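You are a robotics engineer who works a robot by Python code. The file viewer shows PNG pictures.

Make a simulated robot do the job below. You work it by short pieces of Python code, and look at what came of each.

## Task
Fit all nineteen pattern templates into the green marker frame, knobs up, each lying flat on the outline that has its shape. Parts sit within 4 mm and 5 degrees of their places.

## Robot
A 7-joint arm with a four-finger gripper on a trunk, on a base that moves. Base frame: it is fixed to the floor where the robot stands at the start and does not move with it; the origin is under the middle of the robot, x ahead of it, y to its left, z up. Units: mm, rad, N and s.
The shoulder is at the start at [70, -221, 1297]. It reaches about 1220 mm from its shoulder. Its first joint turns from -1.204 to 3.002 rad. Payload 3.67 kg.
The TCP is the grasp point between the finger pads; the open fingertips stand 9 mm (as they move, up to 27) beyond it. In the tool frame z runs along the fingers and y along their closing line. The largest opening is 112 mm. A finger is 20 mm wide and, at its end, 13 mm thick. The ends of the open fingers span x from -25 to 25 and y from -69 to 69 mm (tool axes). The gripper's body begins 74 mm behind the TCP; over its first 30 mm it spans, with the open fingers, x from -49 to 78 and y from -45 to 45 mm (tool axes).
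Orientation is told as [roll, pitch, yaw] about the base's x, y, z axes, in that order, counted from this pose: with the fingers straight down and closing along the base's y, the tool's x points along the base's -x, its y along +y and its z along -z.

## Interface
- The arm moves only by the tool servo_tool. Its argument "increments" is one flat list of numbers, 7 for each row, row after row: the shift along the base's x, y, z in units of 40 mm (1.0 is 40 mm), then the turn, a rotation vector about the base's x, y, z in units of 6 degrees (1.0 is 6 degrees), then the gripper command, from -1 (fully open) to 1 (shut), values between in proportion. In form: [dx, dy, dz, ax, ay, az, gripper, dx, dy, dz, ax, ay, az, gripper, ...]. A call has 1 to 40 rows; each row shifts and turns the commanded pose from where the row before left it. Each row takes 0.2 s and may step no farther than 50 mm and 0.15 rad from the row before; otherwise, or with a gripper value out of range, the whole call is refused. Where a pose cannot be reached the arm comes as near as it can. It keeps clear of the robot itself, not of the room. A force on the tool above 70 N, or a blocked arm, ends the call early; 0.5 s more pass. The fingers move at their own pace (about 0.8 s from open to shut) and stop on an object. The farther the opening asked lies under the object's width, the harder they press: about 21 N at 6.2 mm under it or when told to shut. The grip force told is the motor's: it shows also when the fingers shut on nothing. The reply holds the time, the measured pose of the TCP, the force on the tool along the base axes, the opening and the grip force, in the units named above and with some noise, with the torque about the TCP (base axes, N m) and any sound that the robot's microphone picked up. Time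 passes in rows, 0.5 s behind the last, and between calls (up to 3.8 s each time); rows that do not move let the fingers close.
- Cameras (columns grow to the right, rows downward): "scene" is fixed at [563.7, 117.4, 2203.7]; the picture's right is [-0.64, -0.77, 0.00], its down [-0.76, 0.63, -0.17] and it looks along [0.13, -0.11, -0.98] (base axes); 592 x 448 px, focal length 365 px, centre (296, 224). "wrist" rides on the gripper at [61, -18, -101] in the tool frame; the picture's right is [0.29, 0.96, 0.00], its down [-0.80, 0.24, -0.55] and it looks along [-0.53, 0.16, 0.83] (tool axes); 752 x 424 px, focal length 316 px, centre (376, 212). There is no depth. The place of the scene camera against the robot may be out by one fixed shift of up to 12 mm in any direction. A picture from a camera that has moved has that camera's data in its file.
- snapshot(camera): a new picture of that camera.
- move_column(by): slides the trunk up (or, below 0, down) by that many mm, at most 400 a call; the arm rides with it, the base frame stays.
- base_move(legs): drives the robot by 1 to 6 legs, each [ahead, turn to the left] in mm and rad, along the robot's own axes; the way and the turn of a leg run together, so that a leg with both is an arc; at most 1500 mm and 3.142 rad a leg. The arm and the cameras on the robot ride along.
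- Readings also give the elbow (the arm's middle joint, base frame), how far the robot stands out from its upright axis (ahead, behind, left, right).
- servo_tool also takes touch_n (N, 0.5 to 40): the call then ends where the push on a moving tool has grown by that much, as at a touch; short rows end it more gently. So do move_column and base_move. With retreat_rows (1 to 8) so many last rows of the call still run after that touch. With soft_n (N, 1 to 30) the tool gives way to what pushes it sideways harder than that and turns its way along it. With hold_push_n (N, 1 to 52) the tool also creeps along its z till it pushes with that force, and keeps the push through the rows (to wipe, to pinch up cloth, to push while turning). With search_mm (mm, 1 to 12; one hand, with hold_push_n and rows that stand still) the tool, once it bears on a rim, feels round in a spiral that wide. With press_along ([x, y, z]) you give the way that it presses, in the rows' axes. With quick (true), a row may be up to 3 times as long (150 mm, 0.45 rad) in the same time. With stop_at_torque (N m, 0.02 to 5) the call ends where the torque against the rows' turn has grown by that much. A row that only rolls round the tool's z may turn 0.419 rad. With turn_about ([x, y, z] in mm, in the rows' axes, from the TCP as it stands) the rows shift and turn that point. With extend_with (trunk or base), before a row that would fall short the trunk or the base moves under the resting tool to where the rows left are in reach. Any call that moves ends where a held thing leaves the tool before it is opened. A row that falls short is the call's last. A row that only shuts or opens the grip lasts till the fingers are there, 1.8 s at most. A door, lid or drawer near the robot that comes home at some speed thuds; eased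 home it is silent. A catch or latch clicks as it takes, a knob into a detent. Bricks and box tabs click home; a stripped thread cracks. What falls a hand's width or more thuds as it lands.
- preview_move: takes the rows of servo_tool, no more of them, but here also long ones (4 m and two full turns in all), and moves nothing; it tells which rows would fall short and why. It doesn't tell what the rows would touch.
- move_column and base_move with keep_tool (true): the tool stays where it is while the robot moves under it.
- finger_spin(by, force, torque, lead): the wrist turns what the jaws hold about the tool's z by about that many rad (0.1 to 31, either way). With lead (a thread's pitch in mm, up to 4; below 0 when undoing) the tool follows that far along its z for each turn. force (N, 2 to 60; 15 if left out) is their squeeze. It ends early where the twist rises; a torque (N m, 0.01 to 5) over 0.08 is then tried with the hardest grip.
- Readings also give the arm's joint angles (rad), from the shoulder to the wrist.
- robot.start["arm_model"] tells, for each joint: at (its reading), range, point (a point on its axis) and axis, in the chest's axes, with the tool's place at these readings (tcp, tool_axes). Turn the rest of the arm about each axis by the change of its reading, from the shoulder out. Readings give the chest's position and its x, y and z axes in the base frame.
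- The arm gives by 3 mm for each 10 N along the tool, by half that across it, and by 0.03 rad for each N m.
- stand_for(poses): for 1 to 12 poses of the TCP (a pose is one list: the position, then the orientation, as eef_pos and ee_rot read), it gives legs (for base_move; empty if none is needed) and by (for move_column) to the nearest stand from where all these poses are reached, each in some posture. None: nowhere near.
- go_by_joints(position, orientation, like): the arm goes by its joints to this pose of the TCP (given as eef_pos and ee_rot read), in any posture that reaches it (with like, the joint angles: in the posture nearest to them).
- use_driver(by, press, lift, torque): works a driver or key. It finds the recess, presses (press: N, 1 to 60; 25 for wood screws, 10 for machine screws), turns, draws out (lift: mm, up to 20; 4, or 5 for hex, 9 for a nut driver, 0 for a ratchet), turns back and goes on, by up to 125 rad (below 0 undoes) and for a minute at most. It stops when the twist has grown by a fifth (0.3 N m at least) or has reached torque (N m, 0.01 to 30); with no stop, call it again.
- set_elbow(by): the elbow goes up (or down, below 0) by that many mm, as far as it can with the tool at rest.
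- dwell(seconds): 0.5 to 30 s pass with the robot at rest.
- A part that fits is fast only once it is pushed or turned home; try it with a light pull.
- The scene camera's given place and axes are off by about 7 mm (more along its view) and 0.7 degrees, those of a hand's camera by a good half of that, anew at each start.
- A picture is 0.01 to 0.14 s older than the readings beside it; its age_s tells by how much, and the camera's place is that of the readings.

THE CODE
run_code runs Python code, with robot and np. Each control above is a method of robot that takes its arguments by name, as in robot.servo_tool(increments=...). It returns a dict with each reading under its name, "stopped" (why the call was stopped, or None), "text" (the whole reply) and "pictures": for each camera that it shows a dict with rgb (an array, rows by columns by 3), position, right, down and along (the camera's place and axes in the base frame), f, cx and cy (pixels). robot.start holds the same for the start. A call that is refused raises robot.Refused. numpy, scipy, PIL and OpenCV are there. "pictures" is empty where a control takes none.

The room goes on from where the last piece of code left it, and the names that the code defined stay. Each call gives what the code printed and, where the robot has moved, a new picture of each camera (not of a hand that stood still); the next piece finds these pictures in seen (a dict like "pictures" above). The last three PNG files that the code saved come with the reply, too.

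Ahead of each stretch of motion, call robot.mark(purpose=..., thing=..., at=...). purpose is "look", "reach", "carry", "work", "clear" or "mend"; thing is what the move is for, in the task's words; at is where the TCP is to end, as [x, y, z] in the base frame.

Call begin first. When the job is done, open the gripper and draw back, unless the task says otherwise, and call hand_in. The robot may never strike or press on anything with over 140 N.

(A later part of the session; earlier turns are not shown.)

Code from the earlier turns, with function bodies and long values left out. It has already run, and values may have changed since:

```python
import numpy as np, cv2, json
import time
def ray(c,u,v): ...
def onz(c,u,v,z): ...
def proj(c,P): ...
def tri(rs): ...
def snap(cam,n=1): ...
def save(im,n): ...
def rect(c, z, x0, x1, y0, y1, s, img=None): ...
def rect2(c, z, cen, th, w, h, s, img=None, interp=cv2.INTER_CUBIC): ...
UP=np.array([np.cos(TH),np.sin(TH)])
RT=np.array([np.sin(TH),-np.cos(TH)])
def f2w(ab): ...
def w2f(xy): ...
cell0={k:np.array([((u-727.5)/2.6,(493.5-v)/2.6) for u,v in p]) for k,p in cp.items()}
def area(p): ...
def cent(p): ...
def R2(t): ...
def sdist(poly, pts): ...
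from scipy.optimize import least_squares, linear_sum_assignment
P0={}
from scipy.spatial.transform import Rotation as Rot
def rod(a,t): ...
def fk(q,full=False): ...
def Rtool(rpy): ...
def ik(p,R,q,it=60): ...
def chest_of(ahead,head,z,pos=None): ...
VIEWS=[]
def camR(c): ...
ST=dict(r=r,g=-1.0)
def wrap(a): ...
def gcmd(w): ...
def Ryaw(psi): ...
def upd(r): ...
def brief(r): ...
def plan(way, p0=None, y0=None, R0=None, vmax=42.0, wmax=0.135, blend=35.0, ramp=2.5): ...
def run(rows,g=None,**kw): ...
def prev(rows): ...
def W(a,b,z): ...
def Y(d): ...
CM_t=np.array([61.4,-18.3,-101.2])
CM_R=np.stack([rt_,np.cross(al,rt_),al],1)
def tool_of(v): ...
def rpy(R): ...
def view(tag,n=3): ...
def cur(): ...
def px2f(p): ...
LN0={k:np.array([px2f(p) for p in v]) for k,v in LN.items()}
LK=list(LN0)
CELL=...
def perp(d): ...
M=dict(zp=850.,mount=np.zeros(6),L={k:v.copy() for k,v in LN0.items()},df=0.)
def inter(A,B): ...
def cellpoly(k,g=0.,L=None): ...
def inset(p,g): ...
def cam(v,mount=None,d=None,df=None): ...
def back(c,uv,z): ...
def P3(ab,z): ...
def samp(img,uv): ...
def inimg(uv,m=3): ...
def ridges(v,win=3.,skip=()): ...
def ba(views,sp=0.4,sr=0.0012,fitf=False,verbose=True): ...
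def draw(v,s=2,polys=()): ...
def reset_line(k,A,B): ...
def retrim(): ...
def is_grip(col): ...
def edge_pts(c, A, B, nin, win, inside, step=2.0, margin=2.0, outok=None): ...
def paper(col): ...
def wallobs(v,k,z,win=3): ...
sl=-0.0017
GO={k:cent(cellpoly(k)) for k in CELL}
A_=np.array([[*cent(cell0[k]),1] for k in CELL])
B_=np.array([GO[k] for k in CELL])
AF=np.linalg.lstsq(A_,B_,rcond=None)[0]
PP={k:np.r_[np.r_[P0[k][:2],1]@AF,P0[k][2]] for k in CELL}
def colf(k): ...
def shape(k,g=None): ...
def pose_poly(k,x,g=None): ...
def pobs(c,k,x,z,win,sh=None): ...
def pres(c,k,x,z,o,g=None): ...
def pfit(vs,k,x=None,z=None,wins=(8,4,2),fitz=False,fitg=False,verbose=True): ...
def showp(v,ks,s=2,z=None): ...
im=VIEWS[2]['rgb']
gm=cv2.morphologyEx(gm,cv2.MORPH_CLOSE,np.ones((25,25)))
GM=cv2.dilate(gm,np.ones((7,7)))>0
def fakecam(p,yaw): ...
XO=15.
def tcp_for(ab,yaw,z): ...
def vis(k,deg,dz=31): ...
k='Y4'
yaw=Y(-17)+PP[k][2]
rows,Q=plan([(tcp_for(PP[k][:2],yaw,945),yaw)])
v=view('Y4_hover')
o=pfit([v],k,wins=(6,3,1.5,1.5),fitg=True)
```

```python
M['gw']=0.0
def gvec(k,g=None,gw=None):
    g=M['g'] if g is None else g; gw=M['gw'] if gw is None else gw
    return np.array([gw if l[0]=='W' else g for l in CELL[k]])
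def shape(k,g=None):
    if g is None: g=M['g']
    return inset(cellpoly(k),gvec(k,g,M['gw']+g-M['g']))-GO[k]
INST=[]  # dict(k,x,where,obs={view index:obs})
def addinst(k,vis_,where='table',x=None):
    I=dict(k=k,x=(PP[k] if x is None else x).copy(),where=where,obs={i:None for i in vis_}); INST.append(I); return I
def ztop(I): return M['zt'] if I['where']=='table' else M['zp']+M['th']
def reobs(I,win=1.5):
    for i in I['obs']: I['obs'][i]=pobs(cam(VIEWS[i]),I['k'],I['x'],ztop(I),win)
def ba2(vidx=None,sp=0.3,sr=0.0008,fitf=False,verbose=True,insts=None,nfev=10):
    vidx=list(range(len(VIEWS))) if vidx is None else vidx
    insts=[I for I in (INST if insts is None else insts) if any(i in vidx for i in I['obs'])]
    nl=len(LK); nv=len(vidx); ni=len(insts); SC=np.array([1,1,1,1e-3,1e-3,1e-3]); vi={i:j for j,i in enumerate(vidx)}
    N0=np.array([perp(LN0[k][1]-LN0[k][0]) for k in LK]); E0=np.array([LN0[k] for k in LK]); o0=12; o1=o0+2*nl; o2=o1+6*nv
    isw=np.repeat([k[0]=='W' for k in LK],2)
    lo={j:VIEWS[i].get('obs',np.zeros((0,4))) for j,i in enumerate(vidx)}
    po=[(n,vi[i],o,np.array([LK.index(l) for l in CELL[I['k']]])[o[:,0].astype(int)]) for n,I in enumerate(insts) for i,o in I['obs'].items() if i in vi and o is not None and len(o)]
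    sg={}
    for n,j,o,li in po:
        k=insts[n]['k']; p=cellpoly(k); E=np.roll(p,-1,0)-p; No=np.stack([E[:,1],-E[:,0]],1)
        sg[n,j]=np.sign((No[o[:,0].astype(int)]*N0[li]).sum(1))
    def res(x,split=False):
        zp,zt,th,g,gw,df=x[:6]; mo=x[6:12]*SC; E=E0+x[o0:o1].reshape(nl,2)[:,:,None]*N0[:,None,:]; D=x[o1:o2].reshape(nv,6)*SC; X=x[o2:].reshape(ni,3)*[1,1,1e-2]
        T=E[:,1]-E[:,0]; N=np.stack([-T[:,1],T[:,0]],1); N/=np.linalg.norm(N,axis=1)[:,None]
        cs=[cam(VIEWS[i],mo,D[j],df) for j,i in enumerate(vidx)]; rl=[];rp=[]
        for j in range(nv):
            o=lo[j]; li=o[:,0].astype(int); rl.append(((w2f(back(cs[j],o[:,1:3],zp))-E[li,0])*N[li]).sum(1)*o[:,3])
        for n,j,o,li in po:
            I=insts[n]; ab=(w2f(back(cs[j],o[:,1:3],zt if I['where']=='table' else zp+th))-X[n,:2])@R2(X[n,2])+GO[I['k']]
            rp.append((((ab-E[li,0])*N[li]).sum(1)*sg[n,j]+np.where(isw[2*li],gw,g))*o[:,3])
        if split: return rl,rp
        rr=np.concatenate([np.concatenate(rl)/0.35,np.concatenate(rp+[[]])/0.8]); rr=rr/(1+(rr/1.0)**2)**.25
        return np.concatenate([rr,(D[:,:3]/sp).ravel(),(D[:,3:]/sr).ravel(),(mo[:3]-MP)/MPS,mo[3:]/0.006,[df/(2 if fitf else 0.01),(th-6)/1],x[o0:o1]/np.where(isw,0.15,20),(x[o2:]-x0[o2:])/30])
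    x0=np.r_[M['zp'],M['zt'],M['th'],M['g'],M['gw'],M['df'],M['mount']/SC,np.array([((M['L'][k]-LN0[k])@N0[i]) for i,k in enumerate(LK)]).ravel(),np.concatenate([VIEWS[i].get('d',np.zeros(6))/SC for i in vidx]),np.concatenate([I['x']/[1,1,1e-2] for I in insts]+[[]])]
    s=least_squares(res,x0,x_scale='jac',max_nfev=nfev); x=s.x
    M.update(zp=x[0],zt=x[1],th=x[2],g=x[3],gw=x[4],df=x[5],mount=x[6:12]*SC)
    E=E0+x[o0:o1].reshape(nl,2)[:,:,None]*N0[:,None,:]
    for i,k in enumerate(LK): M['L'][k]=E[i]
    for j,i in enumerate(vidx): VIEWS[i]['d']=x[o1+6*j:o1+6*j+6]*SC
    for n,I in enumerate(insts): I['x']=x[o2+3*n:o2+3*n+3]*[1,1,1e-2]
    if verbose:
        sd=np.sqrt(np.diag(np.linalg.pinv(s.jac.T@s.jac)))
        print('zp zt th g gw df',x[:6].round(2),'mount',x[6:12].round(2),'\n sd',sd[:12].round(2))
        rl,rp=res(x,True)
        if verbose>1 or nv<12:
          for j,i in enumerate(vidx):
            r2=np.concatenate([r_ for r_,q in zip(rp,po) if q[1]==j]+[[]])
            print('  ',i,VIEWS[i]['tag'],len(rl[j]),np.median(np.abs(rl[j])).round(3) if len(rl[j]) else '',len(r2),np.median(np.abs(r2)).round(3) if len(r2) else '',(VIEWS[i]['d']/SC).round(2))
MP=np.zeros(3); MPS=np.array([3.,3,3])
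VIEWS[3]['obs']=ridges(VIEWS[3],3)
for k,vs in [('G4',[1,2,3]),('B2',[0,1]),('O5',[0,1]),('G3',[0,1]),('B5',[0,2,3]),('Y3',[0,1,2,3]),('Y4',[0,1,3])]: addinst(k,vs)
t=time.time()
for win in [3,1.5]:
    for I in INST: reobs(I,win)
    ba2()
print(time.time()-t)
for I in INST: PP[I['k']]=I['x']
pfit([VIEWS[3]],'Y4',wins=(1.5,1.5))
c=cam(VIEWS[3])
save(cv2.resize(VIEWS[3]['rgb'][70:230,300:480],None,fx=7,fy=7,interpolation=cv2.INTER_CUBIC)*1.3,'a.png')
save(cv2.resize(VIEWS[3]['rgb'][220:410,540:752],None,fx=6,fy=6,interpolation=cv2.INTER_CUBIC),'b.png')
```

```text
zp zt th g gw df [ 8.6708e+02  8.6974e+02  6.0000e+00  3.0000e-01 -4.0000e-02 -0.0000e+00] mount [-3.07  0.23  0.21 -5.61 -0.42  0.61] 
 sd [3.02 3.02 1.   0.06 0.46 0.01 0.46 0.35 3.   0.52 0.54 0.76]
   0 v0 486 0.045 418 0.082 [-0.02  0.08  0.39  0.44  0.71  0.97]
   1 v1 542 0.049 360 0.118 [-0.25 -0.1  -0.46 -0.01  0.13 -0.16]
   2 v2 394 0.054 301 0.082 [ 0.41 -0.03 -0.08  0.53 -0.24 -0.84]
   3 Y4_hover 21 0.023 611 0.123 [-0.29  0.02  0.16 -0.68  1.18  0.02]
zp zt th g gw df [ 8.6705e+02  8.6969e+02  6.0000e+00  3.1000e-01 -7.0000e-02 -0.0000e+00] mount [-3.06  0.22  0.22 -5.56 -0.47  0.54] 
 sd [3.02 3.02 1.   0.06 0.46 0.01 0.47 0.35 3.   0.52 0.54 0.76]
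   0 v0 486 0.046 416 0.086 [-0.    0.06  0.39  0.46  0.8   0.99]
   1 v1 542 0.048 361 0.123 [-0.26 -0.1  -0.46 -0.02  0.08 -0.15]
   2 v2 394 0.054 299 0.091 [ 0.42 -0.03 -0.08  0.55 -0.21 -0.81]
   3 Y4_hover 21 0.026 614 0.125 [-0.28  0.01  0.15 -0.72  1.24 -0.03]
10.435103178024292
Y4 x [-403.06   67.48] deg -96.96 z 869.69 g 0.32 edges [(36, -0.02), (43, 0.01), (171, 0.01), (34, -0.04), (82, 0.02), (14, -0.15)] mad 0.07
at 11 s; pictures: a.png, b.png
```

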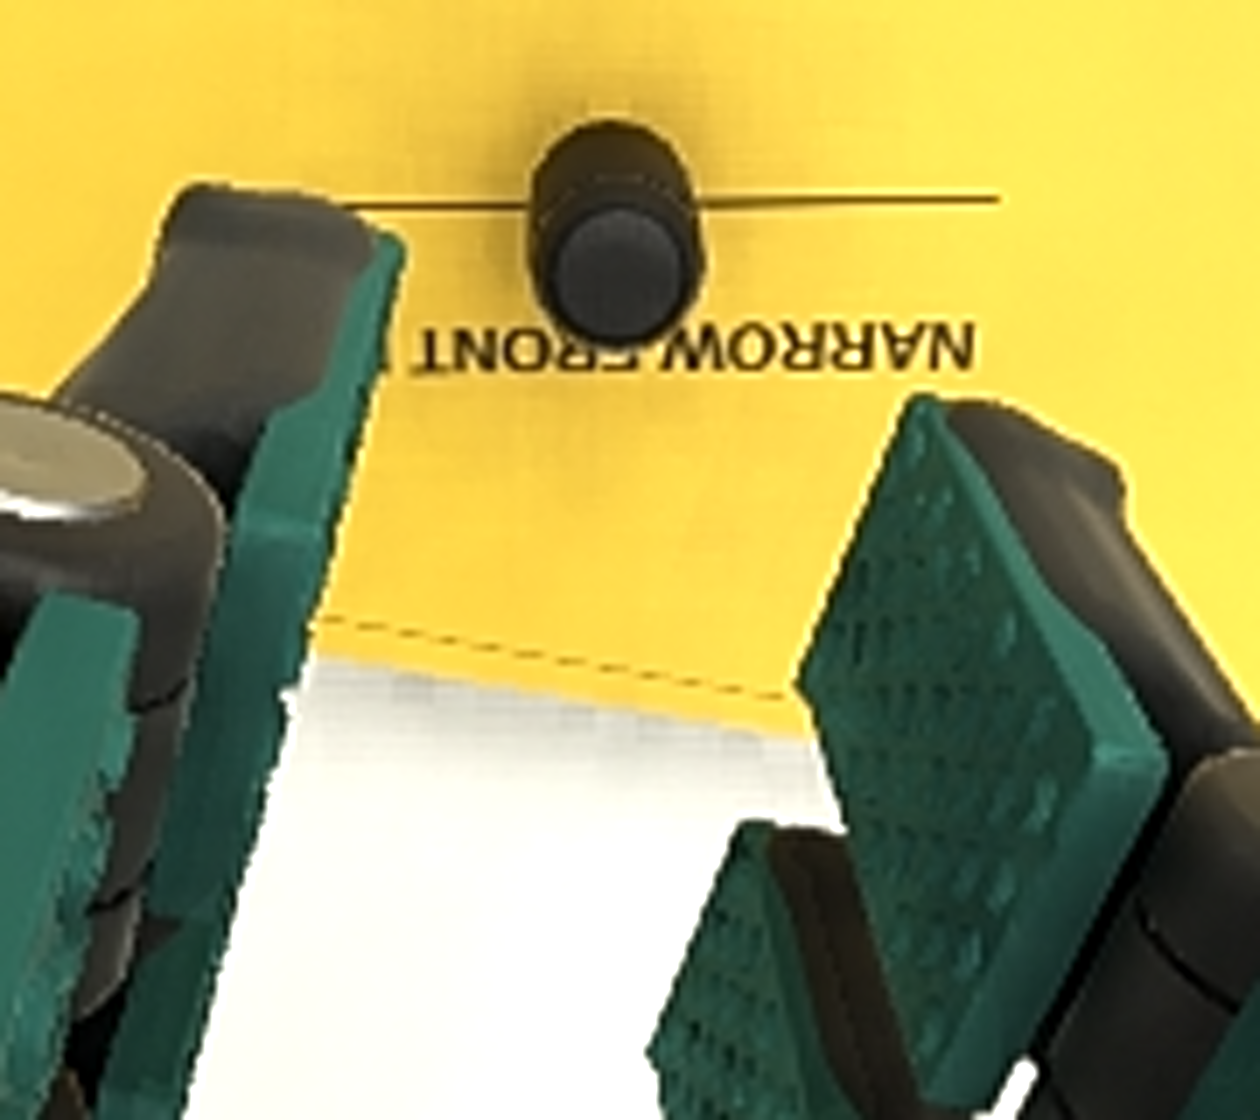

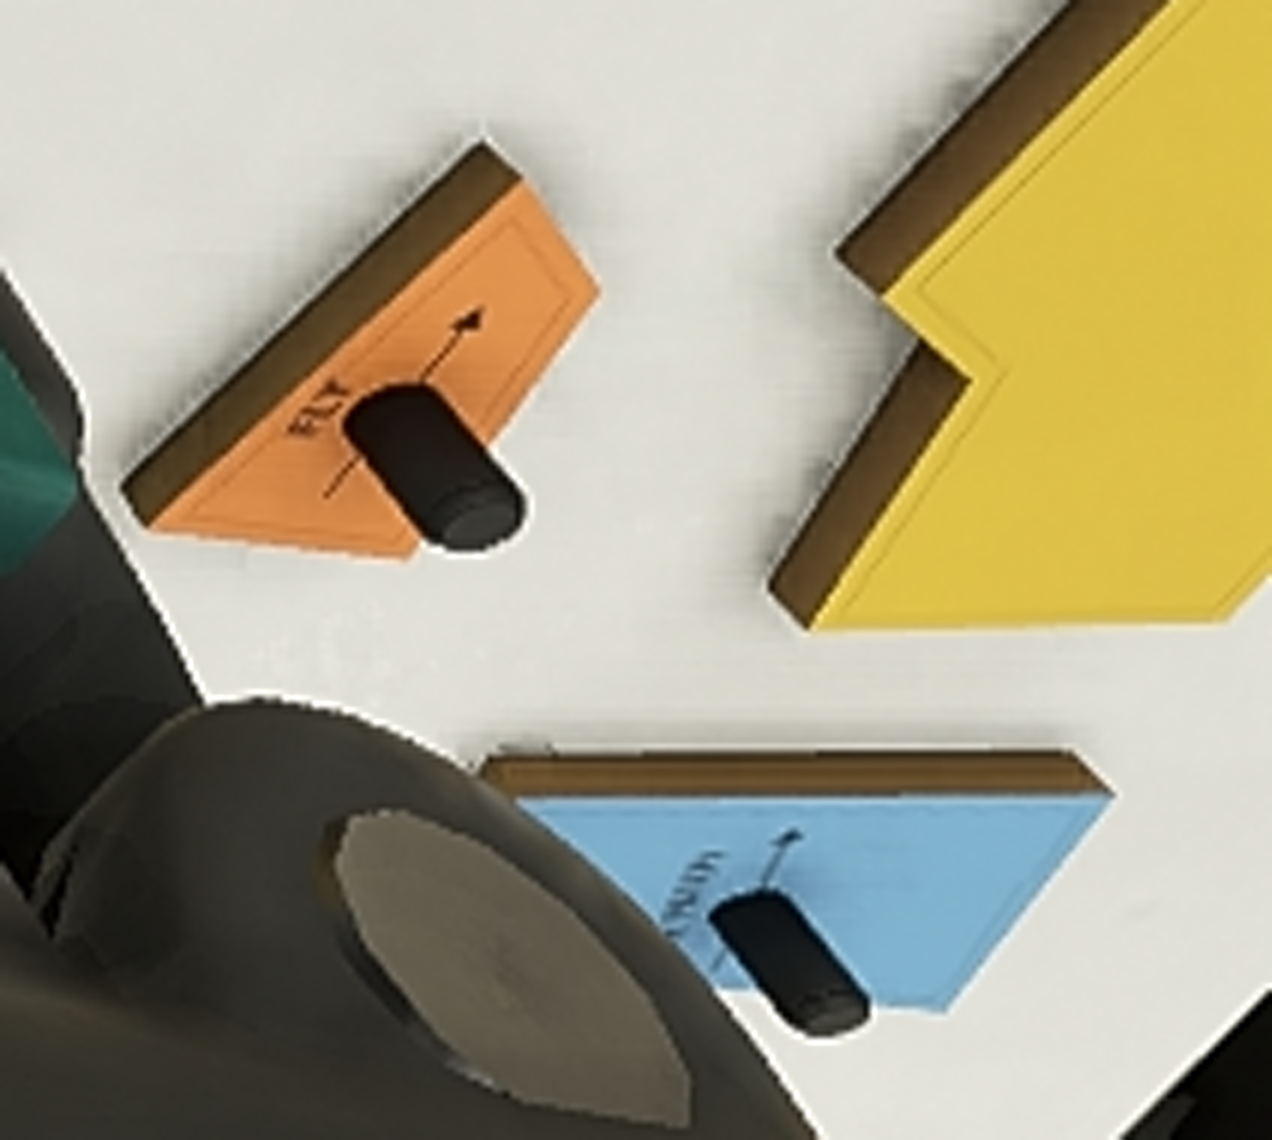

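```python
c=cam(VIEWS[3])
def vert(c,uv0,z0,uv1):
    P=back(c,np.array(uv0),z0); zs=np.arange(z0-30,z0+40,0.05); e=np.linalg.norm(proj(c,np.c_[np.tile(P[:2],(len(zs),1)),zs])-uv1,axis=1); return round(zs[e.argmin()]-z0,2),e.min().round(2)
B=lambda u,v:np.array([540+u/6,220+v/6]); A=lambda u,v:np.array([300+u/7,70+v/7])
for t_,b_ in [((523,178),(482,141)),((808,630),(767,586)),((883,296),(834,252)),((1115,794),(1072,750)),((150,528),(121,488))]: print('thick',vert(c,B(*t_),M['zt'],B(*b_)))
for kk,uv in [('G4',B(479,520)),('B5',B(829,1014)),('Y4',A(618,272))]:
    print(kk,vert(c,proj(c,P3(PP[kk][:2],M['zt'])),M['zt'],uv), w2f(back(c,uv,M['zt']+20))-PP[kk][:2])
P=P3(PP['Y4'][:2],M['zt']+18); print('diam',177/7*((P-c['position'])@c['along'])/c['f'])
Rc=Rot.from_rotvec(M['mount'][3:]).as_matrix()@CM_R
ct=dict(position=CM_t+M['mount'][:3],right=Rc[:,0],down=Rc[:,1],along=Rc[:,2],f=315.8,cx=376,cy=212)
for uv,y in [((235.5,82.5),-56),((234.5,138.5),-56),((231.5,163.5),-56),((231.5,204.5),-56),((535.6,171.8),56),((509.6,211),56),((497.6,231),56),((477.4,262),56),(A(910,398),15),(A(795,685),15),(A(738,822),15),(A(646,1055),15)]:
    o,d=ray(ct,*uv); print(np.round(uv),(o+d*(y-o[1])/d[1]).round(1))
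c2=cam(VIEWS[2]); 
print('frame h',vert(c2,np.array([460+377/5,40+303/5]),M['zp'],np.array([460+408/5,40+318/5])))
save(cv2.resize(VIEWS[1]['rgb'][110:190,610:690],None,fx=12,fy=12,interpolation=cv2.INTER_CUBIC),'a.png')
save(cv2.resize(VIEWS[2]['rgb'][50:150,470:580],None,fx=10,fy=10,interpolation=cv2.INTER_CUBIC),'b.png')
```

```text
thick (np.float64(-7.45), np.float64(0.44))
thick (np.float64(-7.85), np.float64(0.07))
thick (np.float64(-8.05), np.float64(0.2))
thick (np.float64(-7.75), np.float64(0.08))
thick (np.float64(-7.5), np.float64(0.63))
G4 (np.float64(17.85), np.float64(0.15)) [-3.04068825 -2.08665985]
B5 (np.float64(17.3), np.float64(0.31)) [-5.57729673 -4.31699675]
Y4 (np.float64(17.85), np.float64(0.36)) [-0.62351057 -0.18208862]
diam 12.583242857531474
[236.  82.] [ 23.4 -56.   11. ]
[234. 138.] [  2.4 -56.   12.9]
[232. 164.] [ -7.4 -56.   11. ]
[232. 204.] [-28.5 -56.   13.5]
[536. 172.] [24.3 56.   7. ]
[510. 211.] [ 5.3 56.   7.5]
[498. 231.] [-5.1 56.   7. ]
[477. 262.] [-24.   56.    7.2]
[430. 127.] [24.9 15.  22.1]
[414. 168.] [ 6.2 15.  22.1]
[405. 187.] [-4.1 15.  22.5]
[392. 221.] [-22.8  15.   22.2]
frame h (np.float64(12.4), np.float64(0.7))
at 11 s; pictures: a.png, b.png
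```

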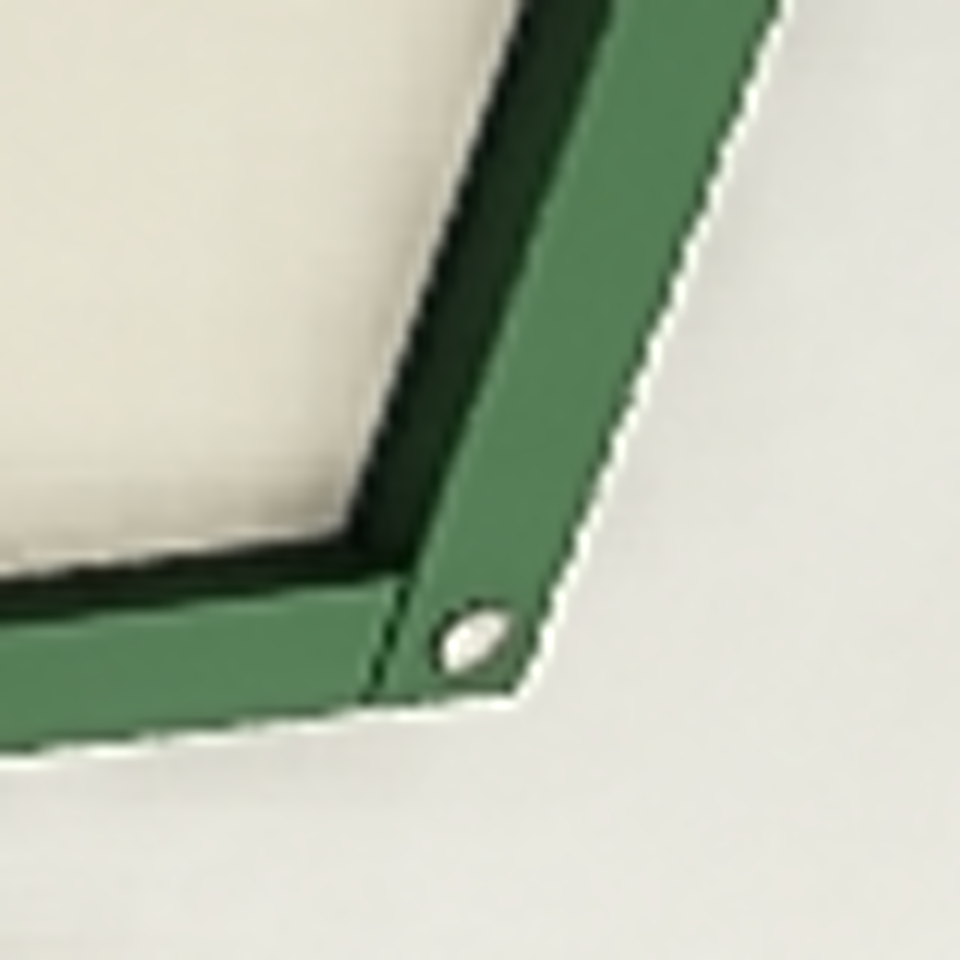

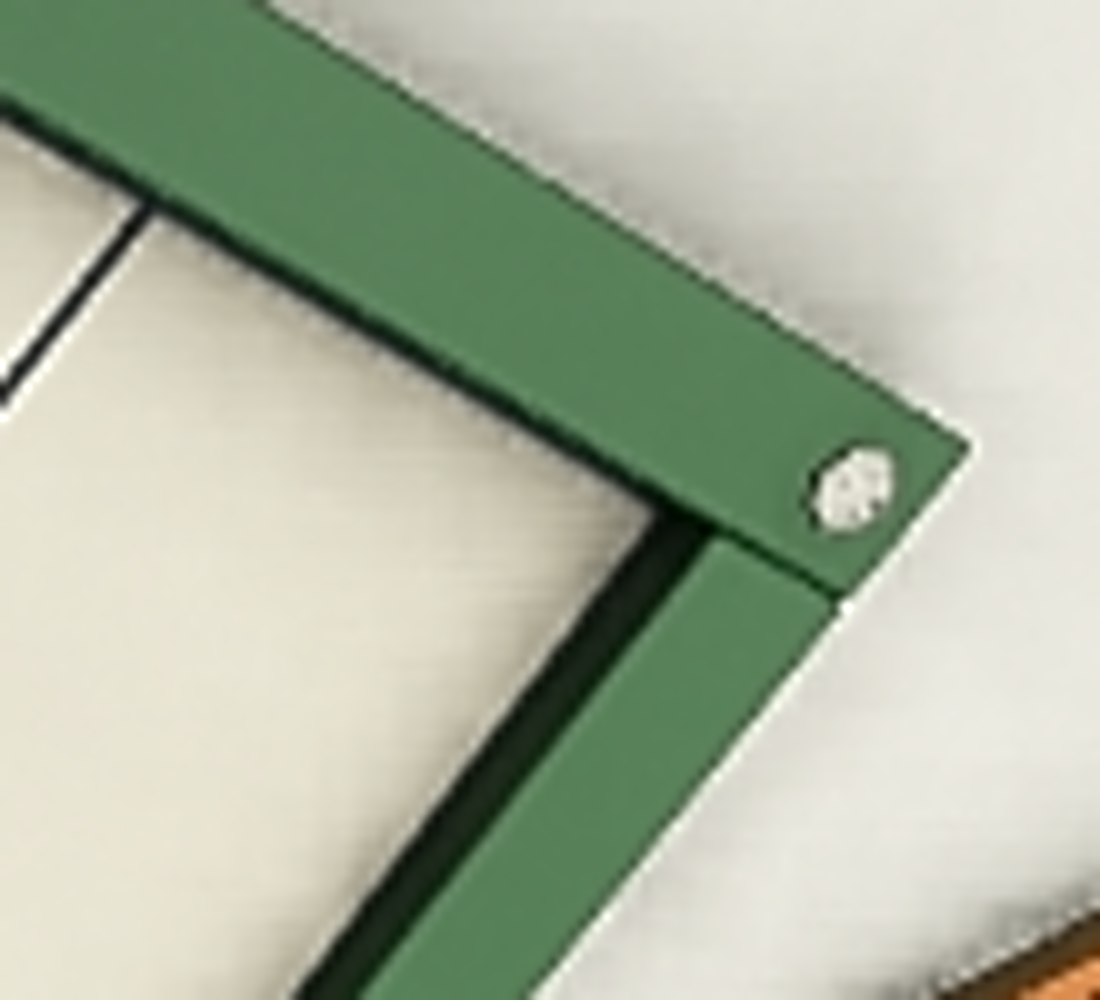

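```python
M['th']=8.
k='Y4'; yaw=Y(-17)+PP[k][2]; ZG=901.7
rows,Q=plan([(tcp_for(PP[k][:2],yaw,ZG),yaw)],vmax=20)
rows=np.vstack([rows,np.zeros((1,6))])
r=run(rows); print(Q[-1]); v=view('Y4_down')
o=pfit([v],k,wins=(3,1.5,1.5))
p,R=tool_of(v); print('knob in tool',R.T@(P3(o[0][:2],M['zt'])-p))
```

```text
t 12.2 pos [732.5, 430.7, 900.0] f [-388.    60.2] rot [0.002, 0.004, -1.621] F [-0.2, -0.3, 0.1] open 30.0 0.1 q [1.77 0.34 0.97 1.84 1.62 1.01 0.57] elb [901.1, 57.0, 1375.8] chz 1295.2 stop None
    ["joints allow a turn about the tool's z of: [2.443, -3.491]"]
[733.1070462  432.34766724 901.7         -1.62069009]
Y4_down tcp [731.91 430.44 902.07] rpy [ 0.0018  0.0044 -1.6175]
Y4 x [-403.4    67.77] deg -96.93 z 869.61 g 0.38 edges [(36, 0.02), (59, -0.05), (183, 0.0), (51, -0.07), (73, 0.0), (7, -0.18)] mad 0.05
knob in tool [17.23929397  1.225457   32.4485784 ]
at 12 s; pictures: scene, wrist
```

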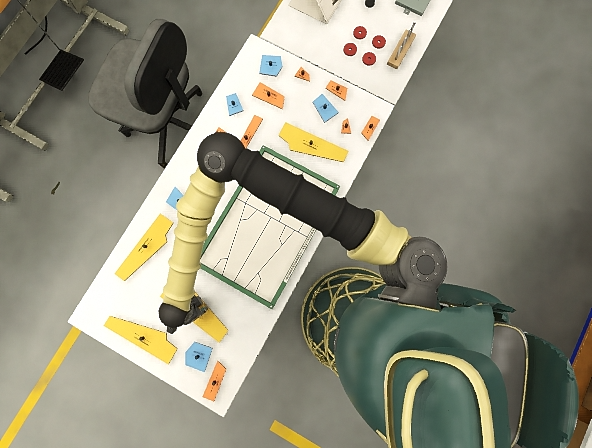

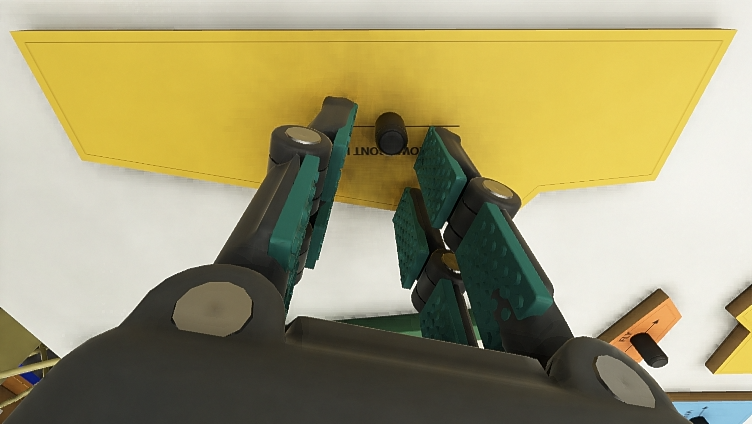

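```python
r=run(np.zeros((2,6)),g=gcmd(4)); v=view('Y4_grip')
o=pfit([v],k,wins=(3,1.5,1.5))
p,R=tool_of(v); print('knob in tool',R.T@(P3(o[0][:2],M['zt'])-p))
```

```text
t 13.0 pos [732.7, 430.7, 899.8] f [-388.    60.4] rot [0.002, 0.004, -1.621] F [-0.4, 0.1, 0.4] open 13.1 16.5 q [1.77 0.34 0.97 1.84 1.62 1.01 0.57] elb [901.1, 57.0, 1375.8] chz 1295.2 stop None
    ['mean force: [0.01, -0.09, -0.19]', "joints allow a turn about the tool's z of: [2.443, -3.491]"]
Y4_grip tcp [732.07 430.37 901.85] rpy [ 1.3000e-03  4.5000e-03 -1.6174e+00]
Y4 x [-403.39   67.56] deg -96.93 z 869.56 g 0.39 edges [(36, -0.01), (59, -0.05), (185, -0.0), (51, -0.07), (66, 0.04), (17, -0.15)] mad 0.06
knob in tool [17.21796774  0.89392601 32.23037185]
at 13 s; pictures: scene, wrist
```

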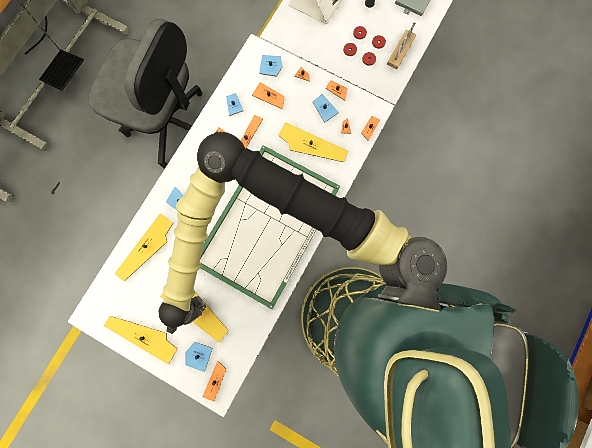

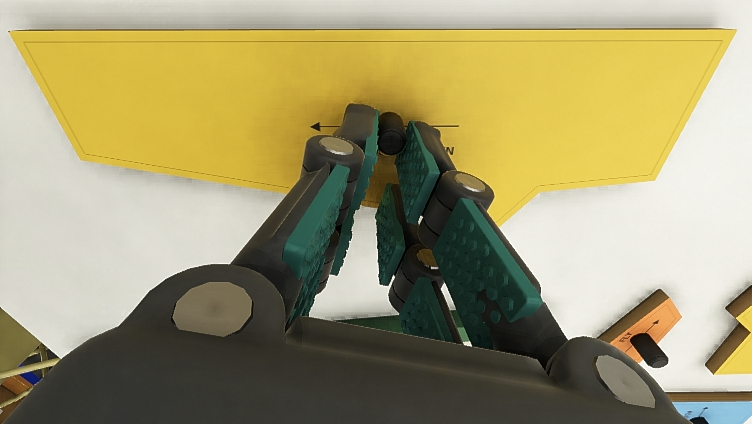

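```python
RF=np.array([[*RT,0],[*UP,0],[0,0,1]]).T
def Rz(t): return Rot.from_euler('z',t).as_matrix()
def cR(c): return np.stack([c['right'],c['down'],c['along']],1)
def piece_T(x,z): return RF@Rz(x[2]),P3(x[:2],z)
def to_cam(c,T): return cR(c).T@T[0],cR(c).T@(T[1]-c['position'])
def to_world(c,T): return cR(c)@T[0],cR(c)@T[1]+c['position']
def state(T):
    Rl=RF.T@T[0]; return np.r_[w2f(T[1]),np.arctan2(Rl[1,0],Rl[0,0])],T[1][2],np.array([Rl[2,0],Rl[2,1]])
def fit6(c,k,T,wins=(2.5,1.2,1.2),sz=0.3,st=0.01,verbose=True):
    sh=shape(k); Rp,tp=T; R0_,t0_=T
    E=np.roll(sh,-1,0)-sh; N=np.stack([E[:,1],-E[:,0]],1); N/=np.linalg.norm(N,axis=1)[:,None]
    for win in wins:
        P=np.c_[sh,np.zeros(len(sh))]@Rp.T+tp; out=[]
        for i in range(len(sh)):
            o=edge_pts(c,P[i],P[(i+1)%len(sh)],Rp@np.r_[-N[i],0],win,colf(k),margin=2,outok=lambda oc:not is_grip(oc).any()); out+=[(i,*q) for q in o]
        o=np.array(out).reshape(-1,4); ii=o[:,0].astype(int)
        d=c['along']+c['right']*((o[:,1:2]-c['cx'])/c['f'])+c['down']*((o[:,2:3]-c['cy'])/c['f'])
        def mk(y): return R0_@Rot.from_rotvec(y[3:]*1e-2).as_matrix(),t0_+y[:3]
        def rs(y):
            R,t=mk(y); dl=d@R; ol=(c['position']-t)@R; q=ol+dl*(-ol[2]/dl[:,2:3])
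            return ((q[:,:2]-sh[ii])*N[ii]).sum(1)
        def res(y):
            rr=rs(y)*o[:,3]/0.6; rr=rr/(1+(rr/(0.5*win))**2)**.25
            return np.r_[rr,y[:2]/2,y[2]/sz,y[3:5]*1e-2/st,y[5]/3]
        s=least_squares(res,np.zeros(6)); Rp,tp=mk(s.x)
    rr=rs(s.x)
    if verbose: print(' inhand',k,'shift',s.x[:3].round(2),'rot mrad',(s.x[3:]*10).round(1),'edges',[(int((ii==i).sum()),float(np.median(rr[ii==i]).round(2)) if (ii==i).any() else None) for i in range(len(sh))],'mad',np.median(np.abs(rr)).round(2))
    return Rp,tp
def fitcam(v,wins=(2,1.),sp=0.35,sr=0.0009,verbose=True):
    N=np.array([perp(M['L'][k][1]-M['L'][k][0]) for k in LK]); E=np.array([M['L'][k][0] for k in LK]); SC=np.array([1,1,1,1e-3,1e-3,1e-3])
    for win in wins:
        o=v['obs']=ridges(v,win); li=o[:,0].astype(int)
        rs=lambda y:((w2f(back(cam(v,d=y*SC),o[:,1:3],M['zp']))-E[li])*N[li]).sum(1)
        def res(y):
            rr=rs(y)*o[:,3]/0.5; rr=rr/(1+rr**2)**.25
            return np.r_[rr,y[:3]/sp,y[3:]*1e-3/sr]
        s=least_squares(res,np.zeros(6)); v['d']=s.x*SC
    rr=rs(s.x)
    if verbose: print(' cam d',s.x.round(2),{LK[i]:(int((li==i).sum()),float(np.median(rr[li==i]).round(2))) for i in np.unique(li)})
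def tool_target(v,Tc,xg,zg,level=True):
    # tool pose that brings the held piece (Tc in camera frame) to xg, top height zg
    Tw=to_world(cam(v),Tc); Tg=piece_T(xg,zg); p,R=tool_of(v)
    dR=Tg[0]@Tw[0].T
    return Tg[1]+dR@(p-Tw[1]),dR@R
H=dict(k=k); H['Tc']=to_cam(cam(v),fit6(cam(v),k,piece_T(o[0],M['zt']),sz=0.3,st=0.002))
pg,Rg=tool_target(v,H['Tc'],np.r_[GO[k],0],M['zp']+8+15); yg=ST['yaw']-o[0][2]; print(pg,rpy(Rg),yg)
p,_=cur()
robot.mark(purpose="carry",thing="yellow pattern template (narrow front leg)",at=[float(x) for x in pg-[0,0,15]])
rows,Q=plan([(np.r_[p[:2],960],ST['yaw']),(np.r_[pg[:2],960],yg),(pg,yg)],blend=25)
r=run(rows); v=view('Y4_over'); print(v['tag'],'err',tool_of(v)[0]-pg)
fitcam(v); Tw=fit6(cam(v),k,to_world(cam(v),H['Tc'])); print(state(Tw),GO[k])
```

```text
inhand Y4 shift [ 0.02 -0.07 -0.27] rot mrad [-1.2  0.   0.1] edges [(36, -0.02), (59, 0.0), (184, 0.0), (51, -0.01), (66, -0.0), (17, -0.09)] mad 0.05
[677.27776109 119.54831909 922.49891913] [0.00159362 0.00338523 0.07429914] 0.07438487843942898
t 17.5 pos [677.6, 122.2, 923.5] f [-120. -102.] rot [0.007, -0.002, 0.068] F [0.0, -0.4, -1.3] open 13.1 16.4 q [ 1.94  0.81  0.7   2.49  1.23  1.01 -0.88] elb [928.3, -193.9, 1409.4] chz 1296.5 stop None
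    ["joints allow a turn about the tool's z of: [4.014, -4.538]"]
Y4_over tcp [677.98 122.96 923.64] rpy [ 0.0061 -0.0021  0.068 ]
Y4_over err [0.70077263 3.41587789 1.14130227]
 cam d [ 0.2  -1.37  0.89 -1.52  0.05 -0.1 ] {'V': (35, -0.02), 'L1': (1, -0.34), 'L2': (24, -0.04), 'L3': (20, 0.06), 'H1': (21, 0.26), 'H2': (44, -0.0), 'H3': (50, 0.03), 'H4': (10, -0.06), 'g3a': (24, -0.01), 'g3b': (1, -0.01), 'c3a': (8, -0.03), 'c3b': (18, -0.0), 'c4': (10, -0.07), 'c5a': (13, -0.04)}
 inhand Y4 shift [ 0.1  -0.06 -0.01] rot mrad [-0.2  1.2 -0.2] edges [(34, -0.02), (59, 0.0), (21, 0.01), (50, -0.0), (69, 0.0), (16, -0.03)] mad 0.04
(array([-1.25187965e+02, -1.17664600e+02, -6.55299935e-03]), np.float64(891.996273312332), array([-0.0025301 ,  0.00573596])) [-123.55544649 -119.54128566]
at 18 s; pictures: scene, wrist
```

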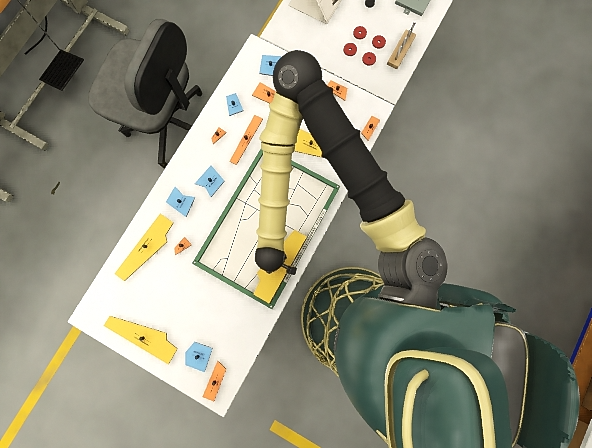

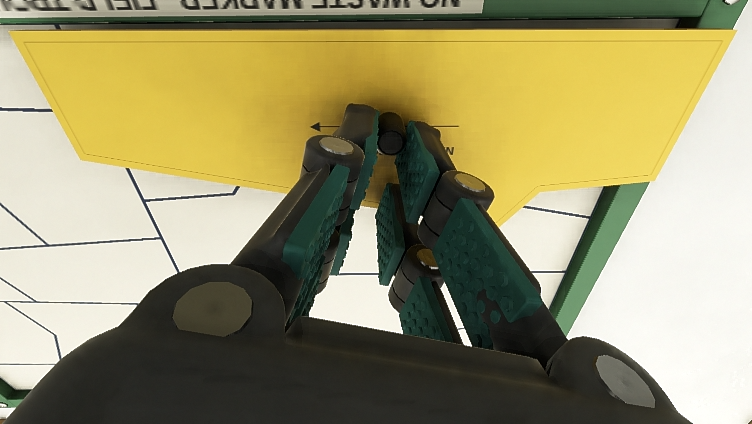

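```python
def mkmask(v):
    im=v['rgb']; gm=is_grip(im.reshape(-1,3)).reshape(im.shape[:2])&(im.max(2)<120)
    gm[:92]=0; gm[:265,:190]=0; gm[:335,575:]=0; gm[:325,:110]=0
    gm=cv2.morphologyEx(gm.astype(np.uint8),cv2.MORPH_OPEN,np.ones((3,3)))
    body=np.array([(0,424),(25,380),(70,348),(118,325),(150,283),(195,263),(240,265),(280,290),(288,318),(300,315),(520,354),(548,362),(560,338),(590,334),(630,350),(660,385),(700,424)])
    gm[340:]=0; cv2.fillPoly(gm,[body],1)
    n,lb=cv2.connectedComponents(gm); gm=(lb==lb[420,376]).astype(np.uint8)
    cs,_=cv2.findContours(gm,cv2.RETR_EXTERNAL,cv2.CHAIN_APPROX_NONE); cv2.drawContours(gm,cs,-1,1,-1)
    return cv2.dilate(gm,np.ones((7,7)))>0
GM30=mkmask(VIEWS[4]); GM13=mkmask(VIEWS[5])
save(np.vstack([np.where(m[...,None],vv['rgb']*0.5+np.array([100,0,0]),vv['rgb']) for m,vv in [(GM30,VIEWS[4]),(GM13,VIEWS[5])]]),'a.png')
INST[-1]['obs'][4]=None; INST[0]['obs'][4]=None; INST[5]['obs'][4]=None
VIEWS[4]['obs']=ridges(VIEWS[4],2); VIEWS[5]['obs']=ridges(VIEWS[5],2)
for win in [1.5,1.5]:
    for I in INST: reobs(I,win)
    ba2(sp=0.5,sr=0.001,verbose=True)
    for vv in VIEWS: vv['obs']=ridges(vv,1.5)
save(cv2.resize(v['rgb'][150:350,520:700],None,fx=6,fy=6,interpolation=cv2.INTER_CUBIC),'b.png')
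```

```text
zp zt th g gw df [ 8.6658e+02  8.6925e+02  6.0000e+00  3.2000e-01 -8.4000e-01 -0.0000e+00] mount [-2.37 -0.36 -0.15 -5.3  -0.62  0.66] 
 sd [3.02 3.02 1.   0.05 0.4  0.01 0.46 0.32 3.   0.49 0.53 0.75]
   0 v0 486 0.044 416 0.08 [-0.01  0.43  0.62  0.42  0.9   1.02]
   1 v1 542 0.048 360 0.117 [-0.19  0.18 -0.57  0.46 -0.44 -0.18]
   2 v2 394 0.053 300 0.094 [ 0.68  0.13 -0.18  0.93 -0.19 -0.9 ]
   3 Y4_hover 21 0.033 614 0.121 [-0.25  0.24 -0.16 -0.64  1.34  0.17]
   4 Y4_down 0  514 0.102 [-0.2  -0.1  -0.22 -0.47 -0.35 -0.26]
   5 Y4_grip 0  0  [ 0. -0. -0.  0.  0.  0.]
   6 Y4_over 279 0.058 0  [-0.06 -0.72  0.51 -0.96  0.37  0.13]
zp zt th g gw df [ 8.6660e+02  8.6925e+02  6.0000e+00  3.2000e-01 -8.5000e-01 -0.0000e+00] mount [-2.37 -0.37 -0.15 -5.31 -0.57  0.69] 
 sd [3.02 3.02 1.   0.05 0.4  0.01 0.46 0.32 3.   0.49 0.53 0.75]
   0 v0 485 0.042 416 0.079 [-0.02  0.44  0.6   0.48  0.9   1.06]
   1 v1 538 0.047 363 0.12 [-0.19  0.18 -0.57  0.47 -0.46 -0.13]
   2 v2 397 0.055 299 0.086 [ 0.7   0.13 -0.17  0.83 -0.14 -0.84]
   3 Y4_hover 20 0.041 616 0.122 [-0.3   0.25 -0.17 -0.58  1.23  0.1 ]
   4 Y4_down 0  513 0.109 [-0.21 -0.08 -0.22 -0.44 -0.29 -0.29]
   5 Y4_grip 0  0  [ 0. -0. -0. -0.  0. -0.]
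   6 Y4_over 280 0.059 0  [-0.04 -0.71  0.53 -0.98  0.4   0.09]
at 18 s; pictures: a.png, b.png
```

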